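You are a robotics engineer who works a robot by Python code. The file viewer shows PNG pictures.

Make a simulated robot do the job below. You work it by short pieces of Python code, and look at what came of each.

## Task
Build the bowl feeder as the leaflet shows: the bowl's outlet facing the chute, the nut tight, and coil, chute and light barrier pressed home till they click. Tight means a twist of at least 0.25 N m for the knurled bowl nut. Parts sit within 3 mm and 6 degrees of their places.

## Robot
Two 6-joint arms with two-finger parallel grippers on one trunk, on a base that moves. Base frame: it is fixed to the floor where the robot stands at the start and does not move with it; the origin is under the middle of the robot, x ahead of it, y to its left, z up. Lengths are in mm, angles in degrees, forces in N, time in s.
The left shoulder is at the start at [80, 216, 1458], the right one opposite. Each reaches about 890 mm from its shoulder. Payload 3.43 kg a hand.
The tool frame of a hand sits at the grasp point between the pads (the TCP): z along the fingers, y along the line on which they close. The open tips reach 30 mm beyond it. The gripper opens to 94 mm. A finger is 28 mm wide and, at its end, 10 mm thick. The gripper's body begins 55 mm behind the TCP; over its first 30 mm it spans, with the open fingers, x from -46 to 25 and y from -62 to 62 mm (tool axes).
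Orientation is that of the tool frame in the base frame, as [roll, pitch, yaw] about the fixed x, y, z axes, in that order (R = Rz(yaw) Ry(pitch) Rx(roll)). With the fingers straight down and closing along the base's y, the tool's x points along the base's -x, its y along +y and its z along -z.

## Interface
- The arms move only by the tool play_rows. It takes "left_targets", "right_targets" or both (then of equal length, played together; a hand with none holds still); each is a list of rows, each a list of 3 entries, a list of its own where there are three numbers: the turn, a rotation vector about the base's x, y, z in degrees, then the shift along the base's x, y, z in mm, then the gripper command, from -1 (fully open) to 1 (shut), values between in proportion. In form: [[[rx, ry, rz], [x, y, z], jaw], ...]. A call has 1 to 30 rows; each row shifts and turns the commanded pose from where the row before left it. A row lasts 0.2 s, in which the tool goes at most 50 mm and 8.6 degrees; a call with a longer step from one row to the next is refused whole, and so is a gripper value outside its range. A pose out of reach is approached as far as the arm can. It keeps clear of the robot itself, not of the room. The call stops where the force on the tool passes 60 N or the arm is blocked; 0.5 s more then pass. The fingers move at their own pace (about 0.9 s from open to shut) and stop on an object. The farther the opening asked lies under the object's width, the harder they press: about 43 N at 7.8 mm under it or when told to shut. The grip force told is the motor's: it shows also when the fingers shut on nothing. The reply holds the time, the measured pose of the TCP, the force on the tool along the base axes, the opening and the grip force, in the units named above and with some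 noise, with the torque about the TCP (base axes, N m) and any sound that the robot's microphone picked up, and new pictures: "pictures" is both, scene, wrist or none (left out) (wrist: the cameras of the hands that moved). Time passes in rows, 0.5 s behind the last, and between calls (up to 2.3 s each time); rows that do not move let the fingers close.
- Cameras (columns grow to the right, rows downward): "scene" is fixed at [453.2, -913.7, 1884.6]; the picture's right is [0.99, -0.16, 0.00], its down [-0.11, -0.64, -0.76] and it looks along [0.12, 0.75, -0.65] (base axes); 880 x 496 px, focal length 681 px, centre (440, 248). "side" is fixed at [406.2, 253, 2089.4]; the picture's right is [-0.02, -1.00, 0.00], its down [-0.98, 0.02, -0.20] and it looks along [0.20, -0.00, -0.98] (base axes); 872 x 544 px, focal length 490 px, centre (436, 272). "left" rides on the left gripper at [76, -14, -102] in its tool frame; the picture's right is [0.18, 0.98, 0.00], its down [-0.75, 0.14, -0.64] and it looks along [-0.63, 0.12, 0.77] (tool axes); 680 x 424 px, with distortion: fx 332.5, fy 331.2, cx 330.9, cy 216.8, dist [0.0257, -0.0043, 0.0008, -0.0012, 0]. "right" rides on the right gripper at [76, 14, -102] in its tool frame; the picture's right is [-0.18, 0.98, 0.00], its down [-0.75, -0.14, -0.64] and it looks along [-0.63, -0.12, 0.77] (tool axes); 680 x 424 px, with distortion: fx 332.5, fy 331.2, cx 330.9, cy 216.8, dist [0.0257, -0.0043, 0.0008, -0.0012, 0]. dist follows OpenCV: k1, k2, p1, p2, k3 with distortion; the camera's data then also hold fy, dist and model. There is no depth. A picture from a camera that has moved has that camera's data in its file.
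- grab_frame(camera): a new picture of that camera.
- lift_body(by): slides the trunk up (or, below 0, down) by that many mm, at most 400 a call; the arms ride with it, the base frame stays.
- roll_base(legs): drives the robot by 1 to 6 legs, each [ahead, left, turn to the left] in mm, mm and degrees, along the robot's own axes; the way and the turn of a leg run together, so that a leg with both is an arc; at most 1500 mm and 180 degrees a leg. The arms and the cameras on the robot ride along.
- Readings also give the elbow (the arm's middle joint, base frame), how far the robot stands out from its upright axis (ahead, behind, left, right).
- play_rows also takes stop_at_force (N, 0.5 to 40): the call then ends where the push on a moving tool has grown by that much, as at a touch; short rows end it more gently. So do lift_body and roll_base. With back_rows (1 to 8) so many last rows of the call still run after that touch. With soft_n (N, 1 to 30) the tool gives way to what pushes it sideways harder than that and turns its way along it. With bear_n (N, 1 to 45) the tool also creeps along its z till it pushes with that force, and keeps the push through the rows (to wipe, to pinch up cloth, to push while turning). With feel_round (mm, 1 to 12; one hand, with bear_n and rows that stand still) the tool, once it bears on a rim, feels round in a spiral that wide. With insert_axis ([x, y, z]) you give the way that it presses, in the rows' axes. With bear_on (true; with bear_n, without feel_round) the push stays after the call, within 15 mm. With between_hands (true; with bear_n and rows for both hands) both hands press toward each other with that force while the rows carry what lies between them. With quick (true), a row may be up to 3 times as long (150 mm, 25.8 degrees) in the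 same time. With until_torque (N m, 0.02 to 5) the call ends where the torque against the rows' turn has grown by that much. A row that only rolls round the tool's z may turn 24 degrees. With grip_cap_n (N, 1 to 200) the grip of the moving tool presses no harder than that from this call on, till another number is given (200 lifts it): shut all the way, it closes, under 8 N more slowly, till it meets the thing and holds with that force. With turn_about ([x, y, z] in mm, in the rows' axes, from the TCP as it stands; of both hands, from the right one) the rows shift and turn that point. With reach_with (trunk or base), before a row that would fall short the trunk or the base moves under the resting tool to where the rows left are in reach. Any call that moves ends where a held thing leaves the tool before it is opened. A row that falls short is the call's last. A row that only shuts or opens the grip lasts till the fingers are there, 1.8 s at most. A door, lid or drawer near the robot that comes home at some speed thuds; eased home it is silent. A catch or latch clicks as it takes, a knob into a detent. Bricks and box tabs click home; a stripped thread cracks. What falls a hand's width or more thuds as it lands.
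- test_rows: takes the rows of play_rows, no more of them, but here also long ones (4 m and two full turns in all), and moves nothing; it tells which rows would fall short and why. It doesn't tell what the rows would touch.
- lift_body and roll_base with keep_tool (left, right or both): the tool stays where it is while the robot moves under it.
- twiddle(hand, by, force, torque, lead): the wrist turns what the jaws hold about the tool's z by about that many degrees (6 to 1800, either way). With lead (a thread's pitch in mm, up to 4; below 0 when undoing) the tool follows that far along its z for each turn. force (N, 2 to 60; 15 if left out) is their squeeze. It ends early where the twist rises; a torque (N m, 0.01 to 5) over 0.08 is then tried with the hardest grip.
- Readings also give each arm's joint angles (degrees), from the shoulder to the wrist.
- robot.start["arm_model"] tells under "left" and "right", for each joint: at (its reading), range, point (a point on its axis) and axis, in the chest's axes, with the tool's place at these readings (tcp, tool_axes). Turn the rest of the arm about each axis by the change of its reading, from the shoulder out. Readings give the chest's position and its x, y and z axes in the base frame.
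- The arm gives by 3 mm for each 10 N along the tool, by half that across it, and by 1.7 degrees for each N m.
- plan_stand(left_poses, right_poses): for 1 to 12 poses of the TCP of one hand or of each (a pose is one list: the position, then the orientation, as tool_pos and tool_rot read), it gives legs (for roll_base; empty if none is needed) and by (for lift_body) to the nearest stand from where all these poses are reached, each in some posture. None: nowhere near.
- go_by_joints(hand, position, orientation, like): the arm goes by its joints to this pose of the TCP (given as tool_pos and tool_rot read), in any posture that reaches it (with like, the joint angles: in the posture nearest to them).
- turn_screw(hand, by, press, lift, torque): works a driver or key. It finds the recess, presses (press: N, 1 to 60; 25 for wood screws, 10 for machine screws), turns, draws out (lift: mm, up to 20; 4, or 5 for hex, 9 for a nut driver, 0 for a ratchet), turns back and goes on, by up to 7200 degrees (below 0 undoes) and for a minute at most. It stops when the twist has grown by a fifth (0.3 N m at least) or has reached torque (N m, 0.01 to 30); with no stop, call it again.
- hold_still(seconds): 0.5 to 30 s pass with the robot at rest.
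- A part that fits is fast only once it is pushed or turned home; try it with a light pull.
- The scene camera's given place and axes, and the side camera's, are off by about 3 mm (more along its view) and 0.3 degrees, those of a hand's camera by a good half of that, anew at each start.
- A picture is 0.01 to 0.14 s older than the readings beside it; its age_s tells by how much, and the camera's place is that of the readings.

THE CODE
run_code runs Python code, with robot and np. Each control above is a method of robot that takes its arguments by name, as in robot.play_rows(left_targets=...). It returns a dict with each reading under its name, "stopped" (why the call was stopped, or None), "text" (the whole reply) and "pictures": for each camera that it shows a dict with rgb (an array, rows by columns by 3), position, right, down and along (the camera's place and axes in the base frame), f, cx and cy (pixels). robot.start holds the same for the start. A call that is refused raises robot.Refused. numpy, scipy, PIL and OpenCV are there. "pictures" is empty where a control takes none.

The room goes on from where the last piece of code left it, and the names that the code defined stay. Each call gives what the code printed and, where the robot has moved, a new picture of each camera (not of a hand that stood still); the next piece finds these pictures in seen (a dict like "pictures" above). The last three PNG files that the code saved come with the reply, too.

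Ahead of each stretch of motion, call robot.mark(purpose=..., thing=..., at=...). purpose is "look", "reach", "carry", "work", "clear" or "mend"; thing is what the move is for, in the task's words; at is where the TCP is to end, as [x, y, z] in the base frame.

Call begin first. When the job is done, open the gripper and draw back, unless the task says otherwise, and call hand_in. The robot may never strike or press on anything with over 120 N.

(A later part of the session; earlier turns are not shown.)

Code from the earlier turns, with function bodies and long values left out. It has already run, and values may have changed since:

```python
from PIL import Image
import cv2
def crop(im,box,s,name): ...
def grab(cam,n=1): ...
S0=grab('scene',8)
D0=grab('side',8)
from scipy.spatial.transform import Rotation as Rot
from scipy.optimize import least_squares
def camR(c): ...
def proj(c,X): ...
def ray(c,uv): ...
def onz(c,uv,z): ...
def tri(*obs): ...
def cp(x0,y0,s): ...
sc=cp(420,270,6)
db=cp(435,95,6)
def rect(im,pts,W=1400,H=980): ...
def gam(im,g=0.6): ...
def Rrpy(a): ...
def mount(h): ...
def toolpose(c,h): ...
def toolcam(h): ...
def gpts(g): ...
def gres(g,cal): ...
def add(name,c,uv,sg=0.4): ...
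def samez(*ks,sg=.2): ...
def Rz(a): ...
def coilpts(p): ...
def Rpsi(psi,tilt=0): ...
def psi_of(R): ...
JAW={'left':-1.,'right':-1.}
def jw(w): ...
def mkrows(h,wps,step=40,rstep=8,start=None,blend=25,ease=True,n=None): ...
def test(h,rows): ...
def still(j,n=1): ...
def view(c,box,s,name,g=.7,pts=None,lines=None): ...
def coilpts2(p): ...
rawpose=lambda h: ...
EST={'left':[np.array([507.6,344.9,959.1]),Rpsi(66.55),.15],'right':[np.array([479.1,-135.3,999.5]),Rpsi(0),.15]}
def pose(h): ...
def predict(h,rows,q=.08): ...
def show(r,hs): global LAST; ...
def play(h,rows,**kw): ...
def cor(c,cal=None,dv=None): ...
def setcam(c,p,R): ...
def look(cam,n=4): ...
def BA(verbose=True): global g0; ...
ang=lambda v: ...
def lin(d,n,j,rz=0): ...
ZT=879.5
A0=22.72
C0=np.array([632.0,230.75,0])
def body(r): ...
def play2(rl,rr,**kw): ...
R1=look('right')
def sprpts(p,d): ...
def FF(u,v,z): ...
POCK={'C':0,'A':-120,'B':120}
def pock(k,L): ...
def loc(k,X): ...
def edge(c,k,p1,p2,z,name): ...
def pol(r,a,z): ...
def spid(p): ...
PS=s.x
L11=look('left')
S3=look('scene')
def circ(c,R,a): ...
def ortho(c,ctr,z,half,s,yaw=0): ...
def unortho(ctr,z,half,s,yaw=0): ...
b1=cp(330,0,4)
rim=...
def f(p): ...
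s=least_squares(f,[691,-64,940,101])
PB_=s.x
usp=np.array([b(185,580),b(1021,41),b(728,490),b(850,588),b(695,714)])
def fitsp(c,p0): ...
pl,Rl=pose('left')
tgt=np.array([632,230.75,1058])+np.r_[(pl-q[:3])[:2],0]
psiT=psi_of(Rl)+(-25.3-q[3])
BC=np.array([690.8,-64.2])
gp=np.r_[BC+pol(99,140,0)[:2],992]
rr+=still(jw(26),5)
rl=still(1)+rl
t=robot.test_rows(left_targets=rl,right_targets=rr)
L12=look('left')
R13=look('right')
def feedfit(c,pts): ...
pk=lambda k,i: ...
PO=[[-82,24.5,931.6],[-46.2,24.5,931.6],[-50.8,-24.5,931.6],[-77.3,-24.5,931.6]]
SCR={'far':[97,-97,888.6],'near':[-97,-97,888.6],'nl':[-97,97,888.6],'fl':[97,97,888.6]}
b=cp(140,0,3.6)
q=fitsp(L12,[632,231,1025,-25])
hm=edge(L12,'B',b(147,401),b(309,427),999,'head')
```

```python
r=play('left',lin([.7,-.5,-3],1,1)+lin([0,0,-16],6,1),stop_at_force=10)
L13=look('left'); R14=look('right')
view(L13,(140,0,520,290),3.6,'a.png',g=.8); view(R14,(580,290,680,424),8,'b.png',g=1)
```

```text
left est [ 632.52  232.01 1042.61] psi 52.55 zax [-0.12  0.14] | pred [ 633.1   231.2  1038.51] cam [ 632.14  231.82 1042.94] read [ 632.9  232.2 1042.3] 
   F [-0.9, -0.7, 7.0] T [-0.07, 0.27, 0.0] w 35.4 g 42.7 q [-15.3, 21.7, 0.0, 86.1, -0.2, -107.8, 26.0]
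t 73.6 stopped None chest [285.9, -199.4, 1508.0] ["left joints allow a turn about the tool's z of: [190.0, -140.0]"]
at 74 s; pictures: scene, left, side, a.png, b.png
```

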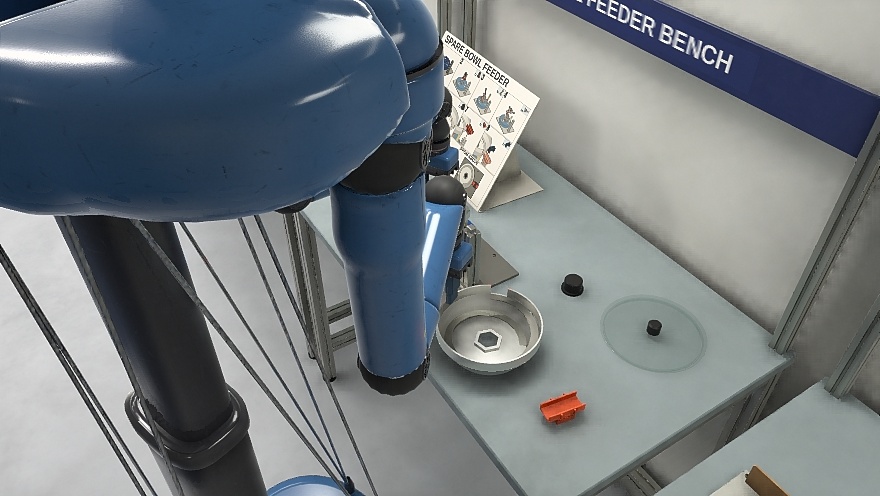

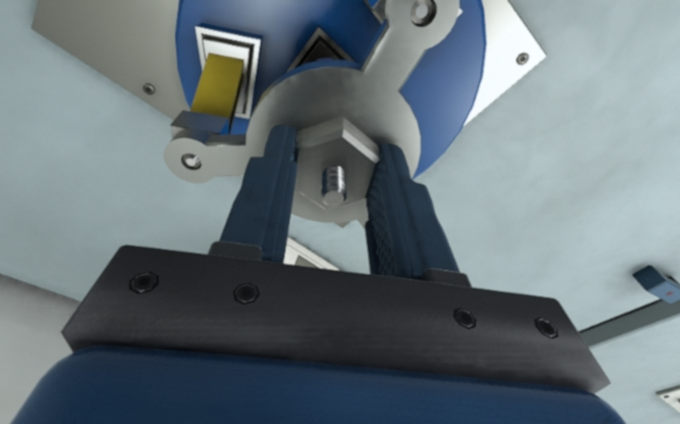

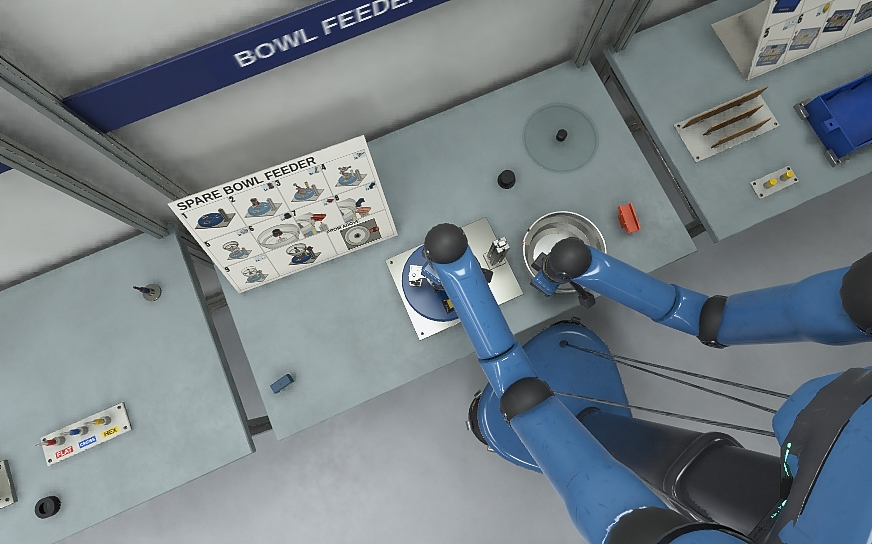

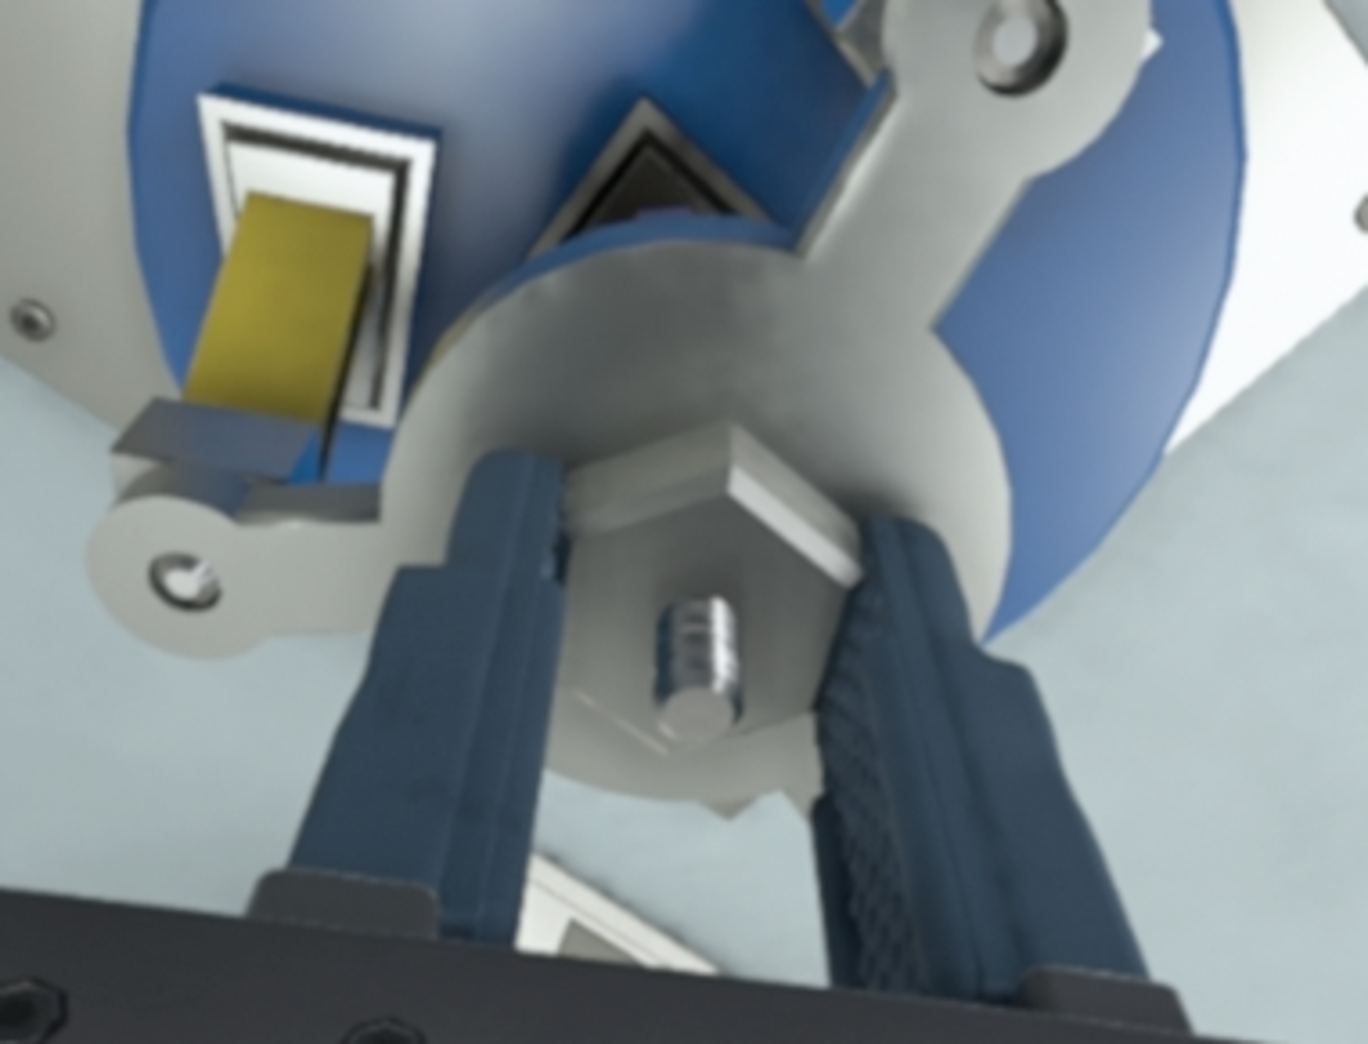

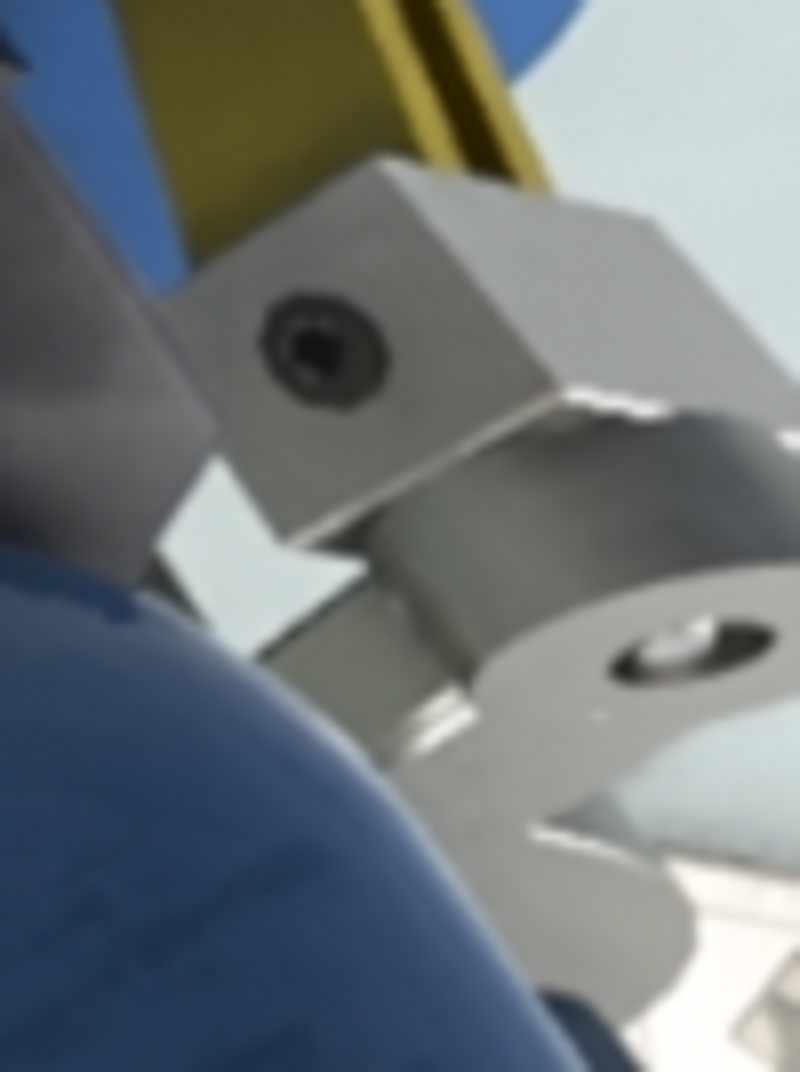

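```python
b=cp(0,0,3.2)
def hexp(p,ri,ro): return np.array([pol(r,p[3]-60*i,0) for r in (ri,ro) for i in range(6)])+p[:3]
uh=np.array([b(*q) for q in[(485,336),(600,346),(674,438),(639,514),(535,508),(455,423),(458,303),(613,314),(711,437),(660,540),(523,533),(418,420)]])
ff=feedfit(R13,[(SCR['near'],(478.5,159)),([-110,-171,885.7],b(1234,359))])
a0=ang(onz(cor(R13),uh[0],895)[:2]-BC)
for z in (893.5,895.5):
    s=least_squares(lambda p:np.r_[(proj(cor(R13),hexp(p,p[4],p[5]))-uh).ravel(),(p[2]-z)*10],[*BC,895,a0,21,28]); print(s.x,np.abs(s.fun).max())
    hc=s.x[:2]
    ro=[b(*q) for q in[(1070,560),(1055,700),(1000,785),(0,720),(200,838),(400,907),(600,936)]]; ri=[b(*q) for q in[(1050,560),(1028,720),(697,0),(900,192),(1000,362)]]
    s=least_squares(lambda p:[np.linalg.norm(onz(cor(R13),q,p[0])[:2]-hc)-p[1+i] for i,l in enumerate((ro,ri)) for q in l],[943,100,97]); print(s.x,s.fun)
aa=np.arange(0,360,3)
view(R13,(0,0,440,300),3.2,'a.png',g=1.2,lines=[circ([*hc,s.x[0]],s.x[1],aa),circ([*hc,s.x[0]-20],s.x[2],aa)])
view(S0,(420,270,560,390),9,'b.png',g=1.2,lines=[circ([*hc,s.x[0]],s.x[1],aa),circ([*hc,s.x[0]-20],s.x[1],aa)])
```

```text
feeder [629.87 232.58  -0.19  23.63] res [ 0.08  0.07 -0.07 -0.04 -0.09]
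[ 691.65  -63.71  893.5  -114.44   21.25   28.32] 0.9310452508815388
[941.94 101.01  97.23] [-0.62  1.3   0.32  0.48  0.31 -0.94 -0.86 -0.16  1.86 -0.62 -0.34 -0.74]
[ 690.26  -63.56  895.5  -114.44   21.04   28.03] 0.9310452537127674
[943.45  99.99  96.25] [-0.61  1.29  0.32  0.48  0.31 -0.93 -0.85 -0.16  1.85 -0.61 -0.34 -0.73]
at 74 s; pictures: a.png, b.png
```

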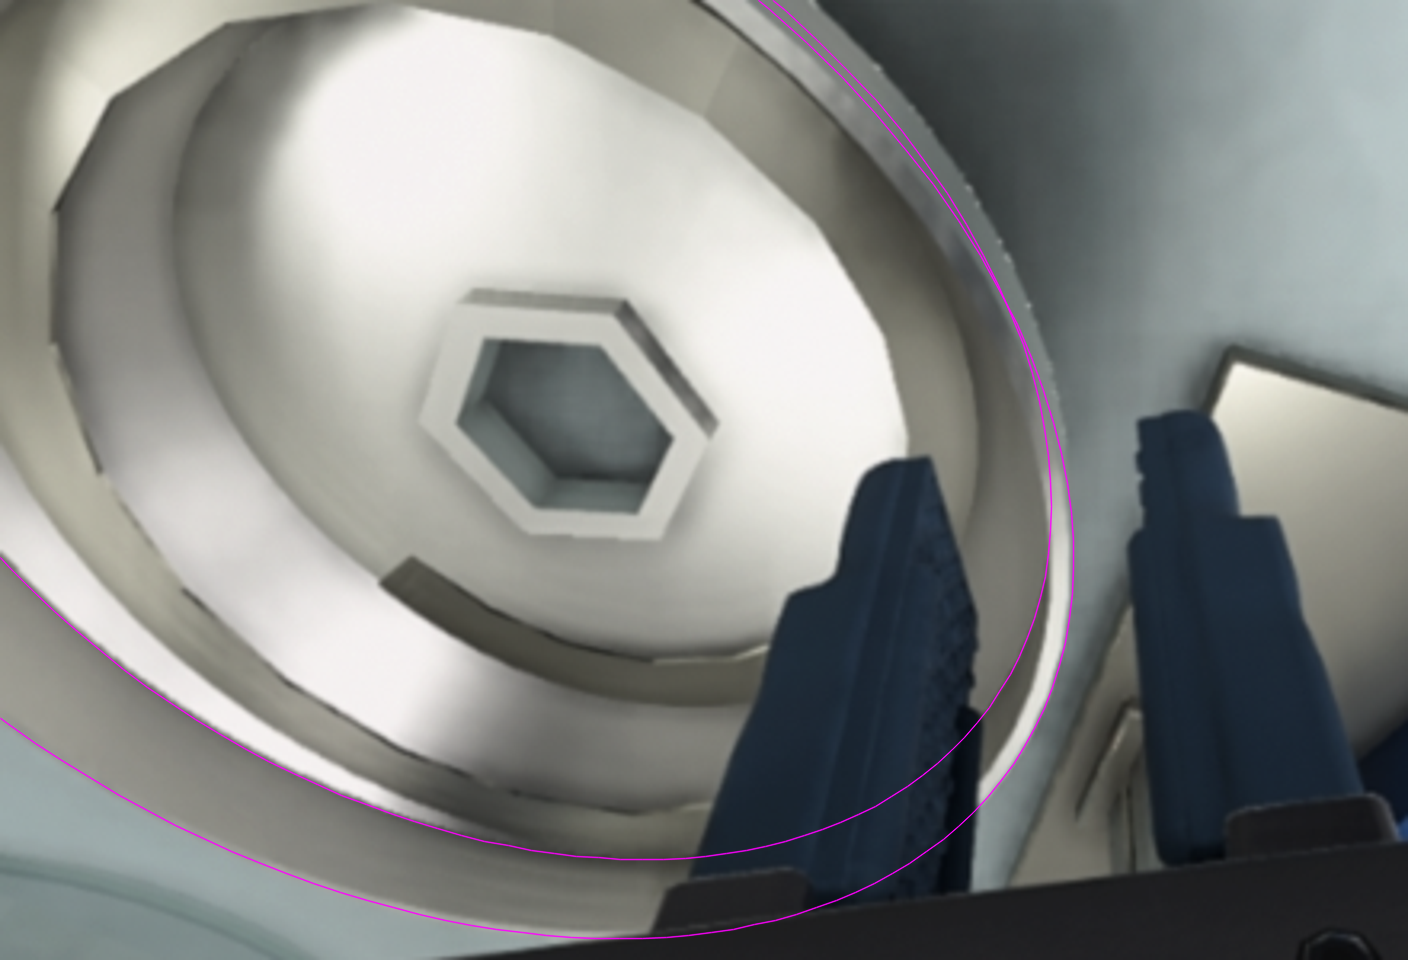

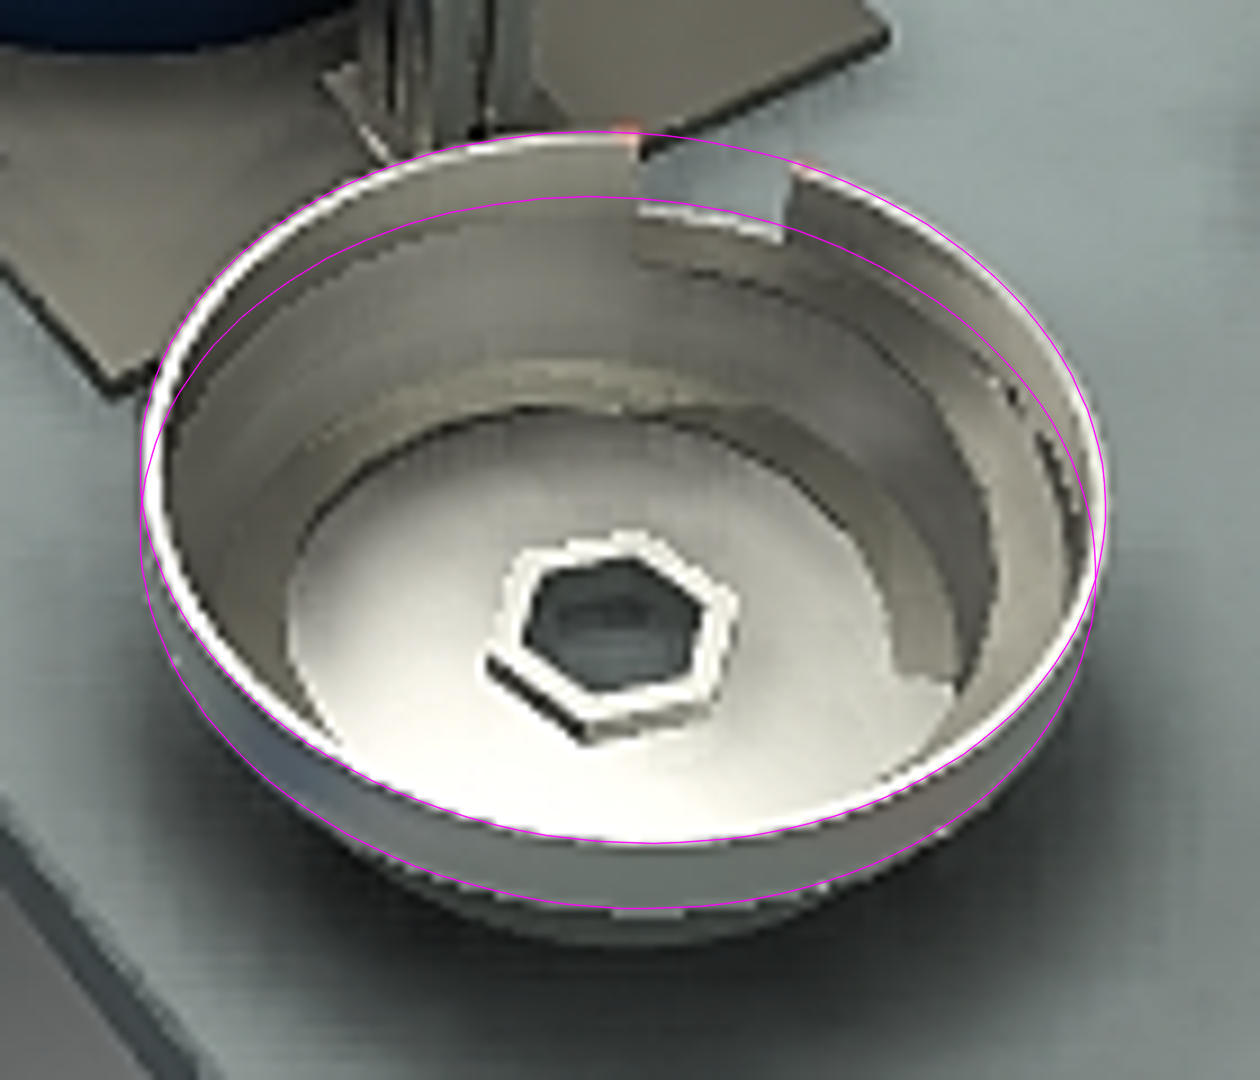

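```python
robot.mark(purpose='clear',thing='spider',at=[330,520,1050])
EST['left'][0]=np.array([632.9,231.4,1038.6])
play('left',lin([0,0,4],1,jw(56))+still(jw(56)))
L14=look('left')
BC=np.array([690.4,-63.7]); gp=np.r_[BC+pol(98,140,0)[:2],955]
rl=mkrows('left',[([632,232,1082],None,None),([560,320,1080],None,jw(70)),([330,520,1050],54,jw(76))],step=36,blend=14)
rr=mkrows('right',[(gp+[0,0,25],50,jw(20)),(gp,None,jw(16))],n=6,blend=5); rr=still(JAW['right'],len(rl)-6)+rr
t=robot.test_rows(left_targets=rl,right_targets=rr); print(t['text'])
if 'every row' in t['text']:
    play2(rl,rr)
    robot.mark(purpose='reach',thing='bowl',at=gp.tolist())
    if abs(LAST['right_contact_force'][2])<3: play('right',still(1))
R15=look('right'); view(R15,(0,0,440,300),3.2,'a.png',g=1.2)
D4=look('side'); view(D4,(375,205,535,345),8,'b.png',g=1.2)
```

```text
left est [ 630.99  231.99 1042.79] psi 52.59 zax [-0.11  0.11] | pred [ 632.9  231.4 1042.6] cam [ 630.66  231.99 1042.39] read [ 631.3  232.  1043.2] 
   F [0.4, 0.9, -0.6] T [0.04, -0.01, 0.01] w 56.3 g 0.1 q [-15.3, 21.5, 0.0, 86.5, -0.2, -108.0, 25.9]
t 74.5 stopped None chest [286.7, -198.5, 1508.1] ["left joints allow a turn about the tool's z of: [190.0, -140.0]"]
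every row is in reach
left est [ 330.45  520.52 1049.32] psi 53.68 zax [ 0.07 -0.12] | pred [ 330.  520. 1050.] cam [ 330.59  520.53 1049.06] read [ 330.9  521.2 1048.7] 
   F [-0.6, -0.2, 0.6] T [-0.03, -0.04, 0.0] w 76.7 g 0.0 q [33.9, 28.6, 0.0, 76.3, 0.2, -105.0, -22.3]
right est [615.57  -0.33 955.72] psi 50.06 zax [0.04 0.03] | pred [615.33  -0.71 955.  ] cam [615.07  -0.08 956.82] read [616.5   0.1 955.9] 
   F [0.2, 0.5, 0.1] T [-0.01, 0.01, -0.01] w 17.2 g 0.1 q [-25.7, -4.1, 0.0, 103.8, 0.0, -99.6, 17.6]
t 77.8 stopped None chest [287.1, -198.6, 1508.1] ["left joints allow a turn about the tool's z of: [150.0, -190.0]", "right joints allow a turn about the tool's z of: [150.0, -190.0]"]
right est [615.83  -0.11 955.91] psi 50.08 zax [0.05 0.04] | pred [615.57  -0.33 955.72] cam [615.34  -0.03 956.58] read [616.8   0.2 955.6] 
   F [0.6, 0.5, 0.0] T [-0.05, 0.03, 0.07] w 1.5 g 43.0 q [-25.7, -4.1, 0.0, 103.7, 0.0, -99.6, 17.5]
t 78.6 stopped None chest [287.2, -198.5, 1508.1] ["right joints allow a turn about the tool's z of: [150.0, -190.0]"]
at 79 s; pictures: scene, right, left, side, a.png, b.png
```

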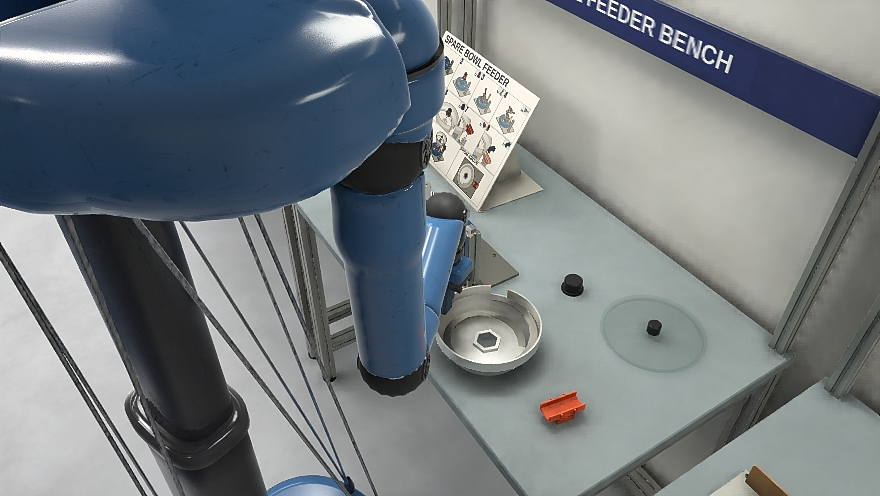

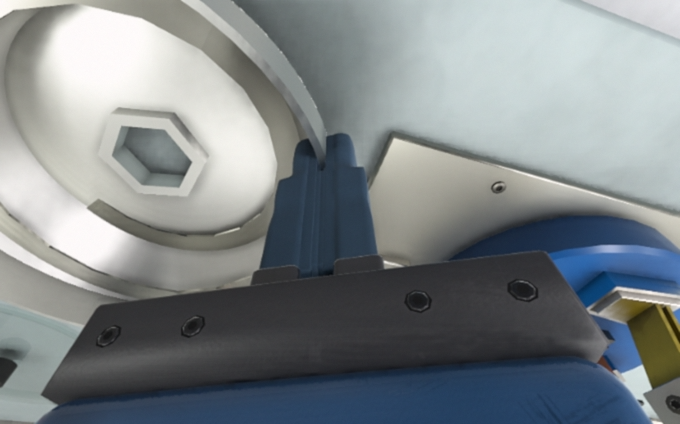

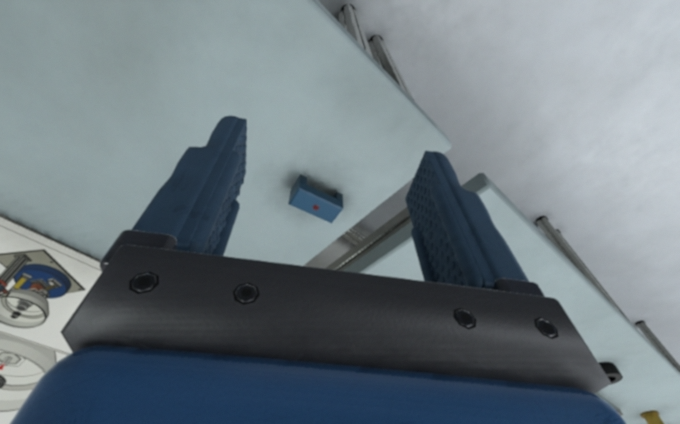

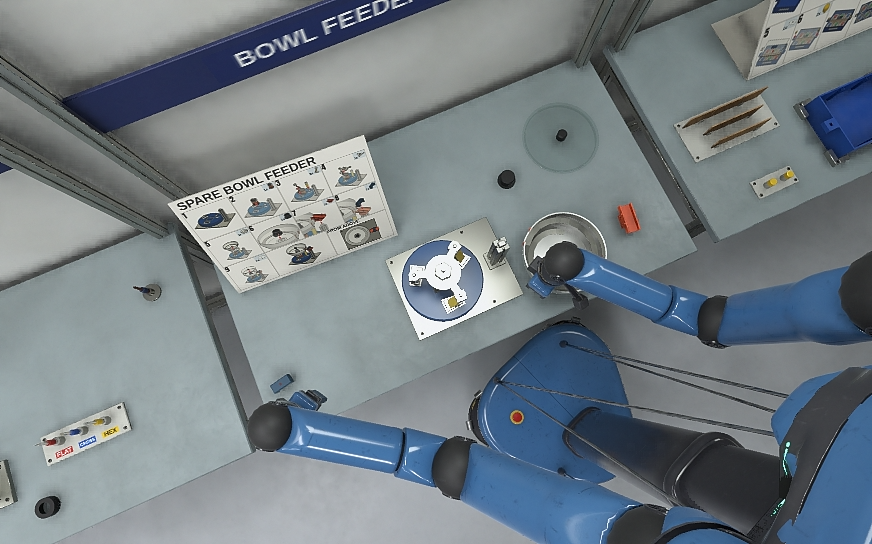

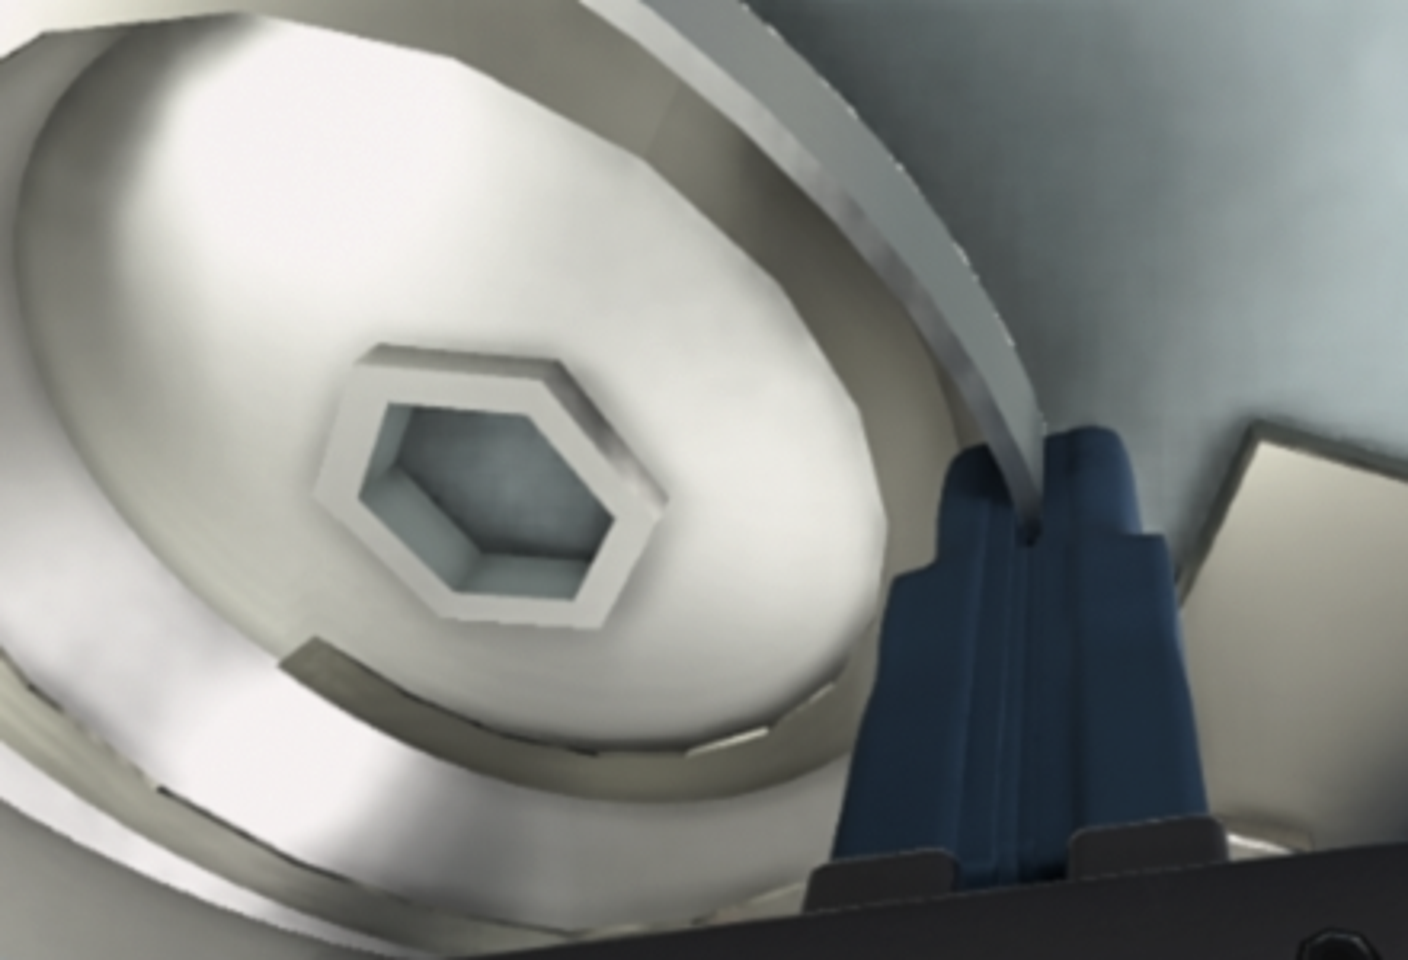

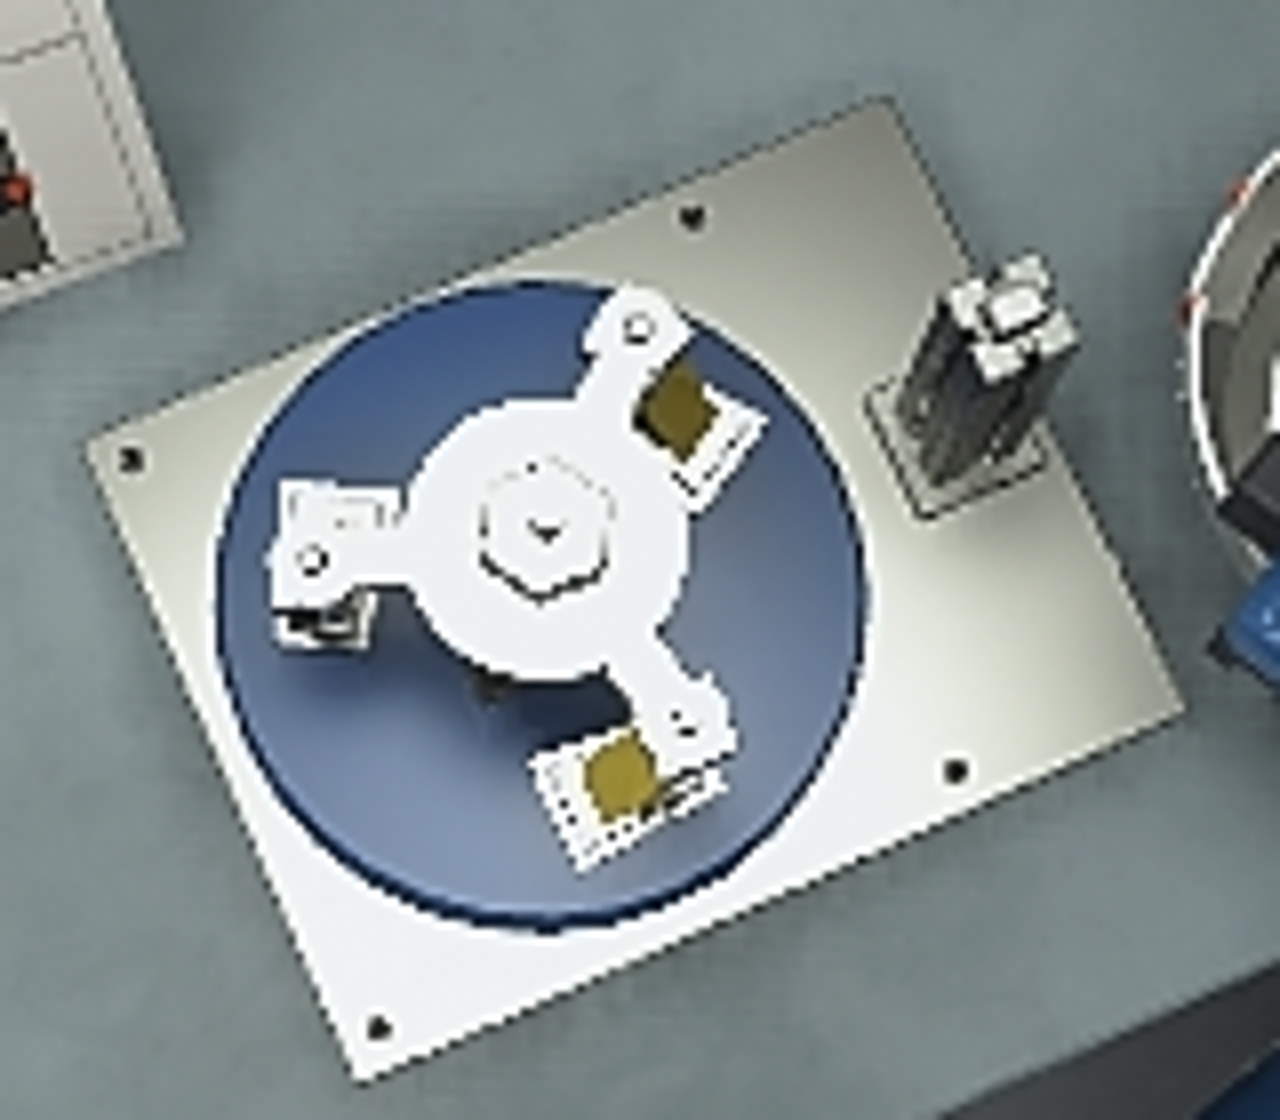

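```python
zb0=pose('right')[0][2]
robot.mark(purpose='carry',thing='bowl',at=[729,243,1086])
play('right',lin([0,0,6],2,1)+lin([0,0,24],3,1))
R16=look('right'); view(R16,(0,0,440,300),3.2,'a.png',g=1.2); L15=look('left')
```

```text
right est [616.26  -0.17 985.96] psi 50.04 zax [-0.2   0.21] | pred [615.83  -0.11 985.91] cam [615.85  -0.23 985.91] read [617.5  -0.2 986.1] 
   F [-0.3, 1.3, -5.4] T [0.33, 0.4, -0.03] w 1.6 g 42.7 q [-25.4, -3.8, 0.0, 108.8, 0.5, -104.8, 17.5]
t 80.1 stopped None chest [286.8, -198.4, 1509.1] ["right joints allow a turn about the tool's z of: [150.0, -190.0]"]
at 80 s; pictures: scene, right, side, a.png
```

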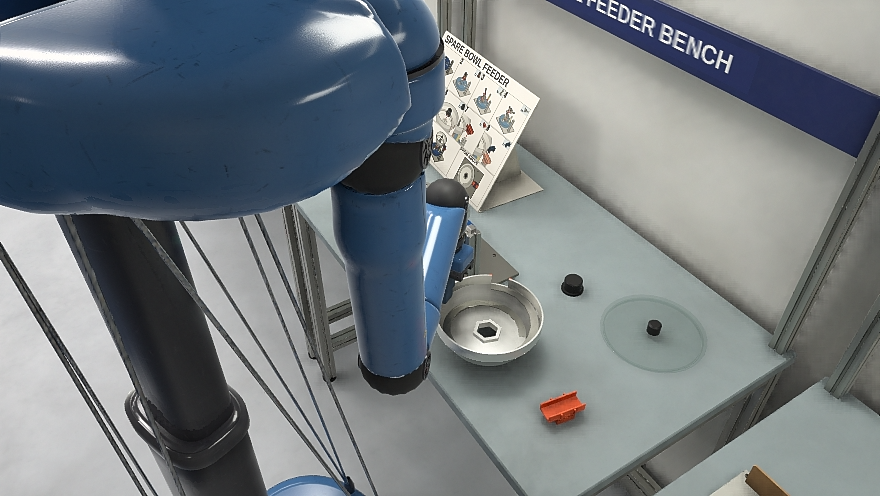

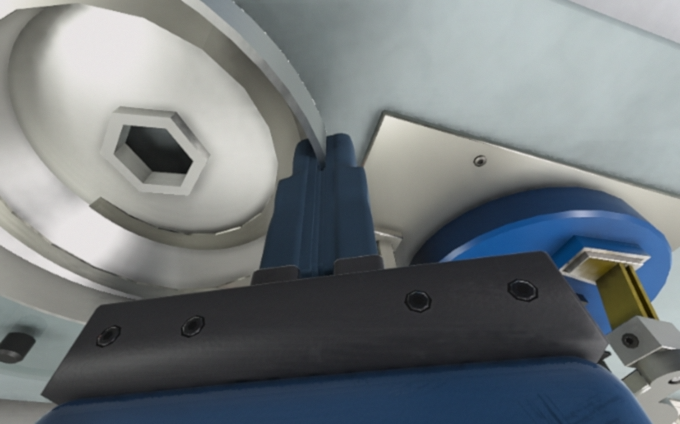

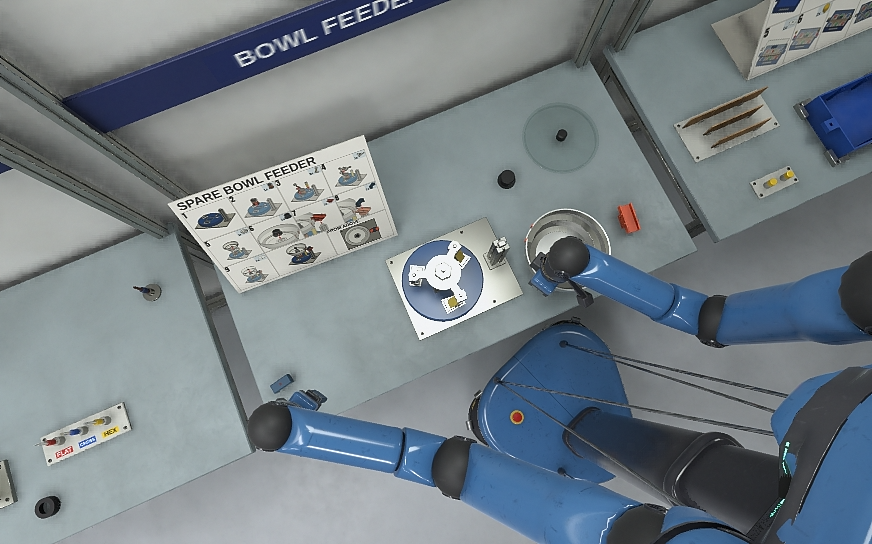

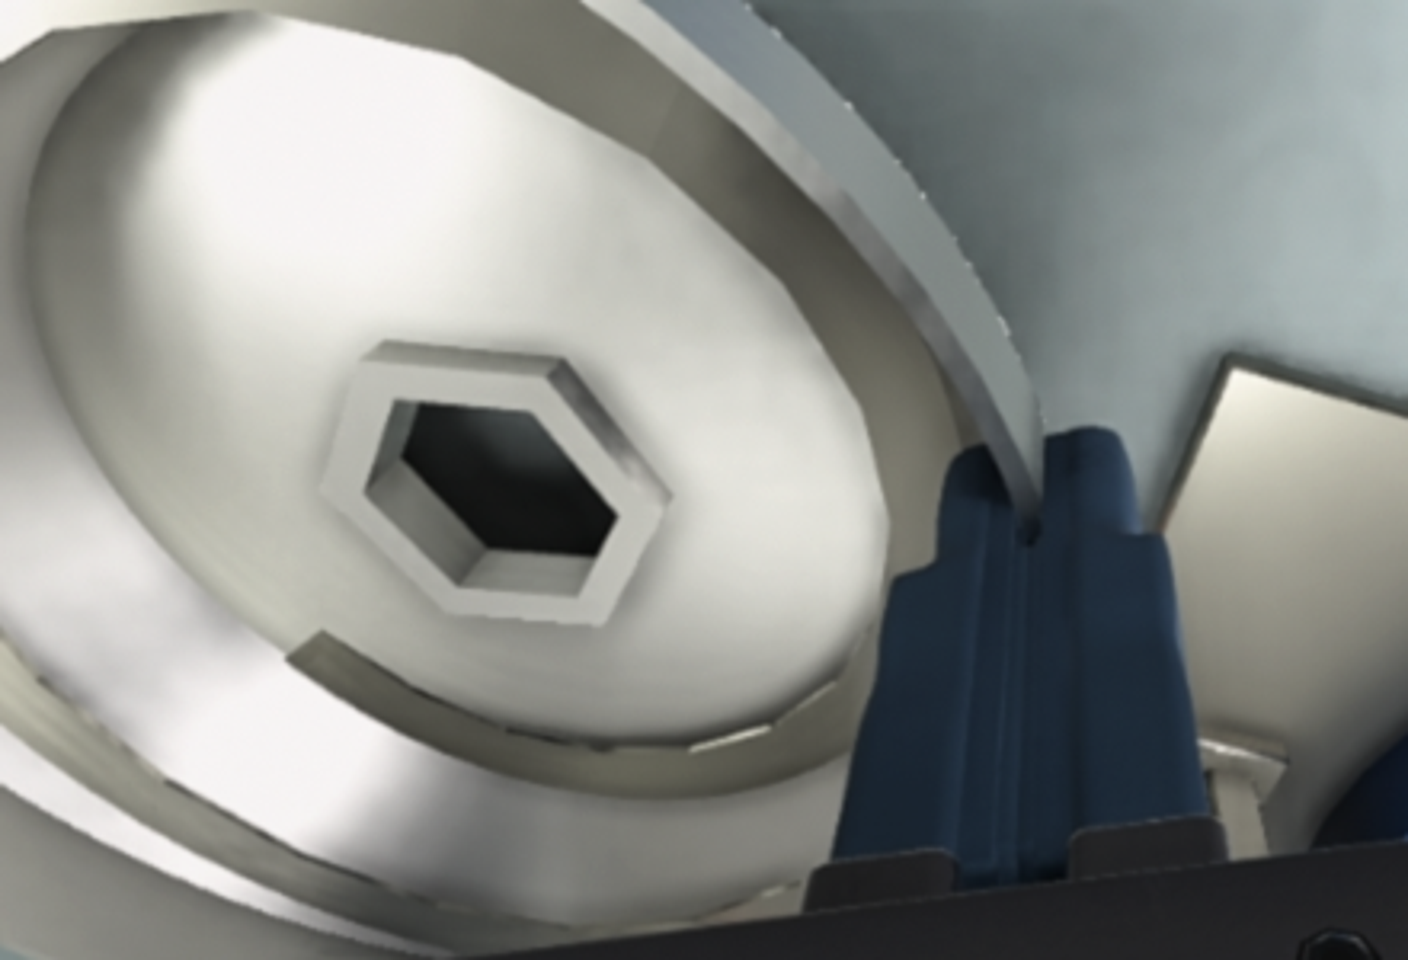

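```python
b=cp(0,0,3.2)
u15=np.array([b(*q) for q in[(389,402),(528,415),(614,519),(575,600),(453,592),(357,497),(355,364),(541,379),(657,518),(598,629),(440,618),(314,495)]])
u16=np.array([b(*q) for q in[(395,399),(533,412),(618,516),(579,597),(458,588),(364,492),(361,360),(546,376),(661,515),(602,626),(445,614),(321,490)]])
s=least_squares(lambda p:np.r_[(proj(cor(R15),hexp(p,p[4],p[5]))-u15).ravel(),(p[2]-895)*10],[*BC,895,-114,21,28]); H15=s.x; print(H15,np.abs(s.fun).max())
p15,Rt15=toolpose(R15,'right'); HT=(hexp(H15,*H15[4:])-p15)@Rt15; piv=np.array([0,0,21.])
def sag(t): return Rot.from_euler('x',t,degrees=True).as_matrix()
s=least_squares(lambda p:(proj(cor(toolcam('right')),(HT-piv)@sag(p[0]).T+piv)-u16).ravel(),[0.]); tb=s.x[0]; print('sag',tb,np.abs(s.fun).max())
hT=sag(tb)@(HT.mean(0)-piv)+piv; print(hT)
dyaw=(A0-90)-(H15[3]+180); print(dyaw)
Rgoal=Rz(dyaw)@Rt15@sag(tb).T
ZSP=1009.8; hz=895-ZT
pg=np.array([632.3,231,ZSP+hz+40])-Rgoal@hT; print(pg,psi_of(Rgoal))
RB=lambda psi: Rz(psi-psi_of(Rgoal))@Rgoal
rows=mkrows('right',[([700,12,1035],RB(20),None),([800,70,1088],RB(-15),None),([845,142,1132],RB(-45),None),(pg+[25,-18,5],RB(-77),None),(pg,Rgoal,None)],step=25,rstep=6,blend=25)
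t=test('right',rows)
if 'every row' in t['text'] and len(rows)<=30 and abs(dyaw+133)<5: play('right',rows)
R17=look('right'); view(R17,(0,0,440,300),3.2,'a.png',g=.9)
D5=look('side'); view(D5,(375,205,535,345),8,'b.png',g=1.2)
```

```text
[ 689.19  -64.41  895.   -115.75   21.09   28.02] 1.118232681933364
sag -0.6298148226731582 1.211468605959709
[  2.3  -97.07  62.  ]
-131.53026965962744
[ 729.3   243.32 1126.21] -81.44996843380227
24 rows: every row is in reach
right est [ 729.19  243.98 1126.2 ] psi -81.50 zax [-0.67 -0.31] | pred [ 729.3   243.32 1126.21] cam [ 728.27  245.01 1127.1 ] read [ 729.9  244.2 1125.3] 
   F [0.0, 0.7, -5.5] T [0.07, -0.51, 0.0] w 1.6 g 43.3 q [-24.4, 45.7, 0.0, 59.8, 0.4, -106.1, 148.0]
t 85.7 stopped None chest [286.8, -197.9, 1509.1] ["right joints allow a turn about the tool's z of: [20.0, -320.0]"]
at 86 s; pictures: scene, right, side, a.png, b.png
```

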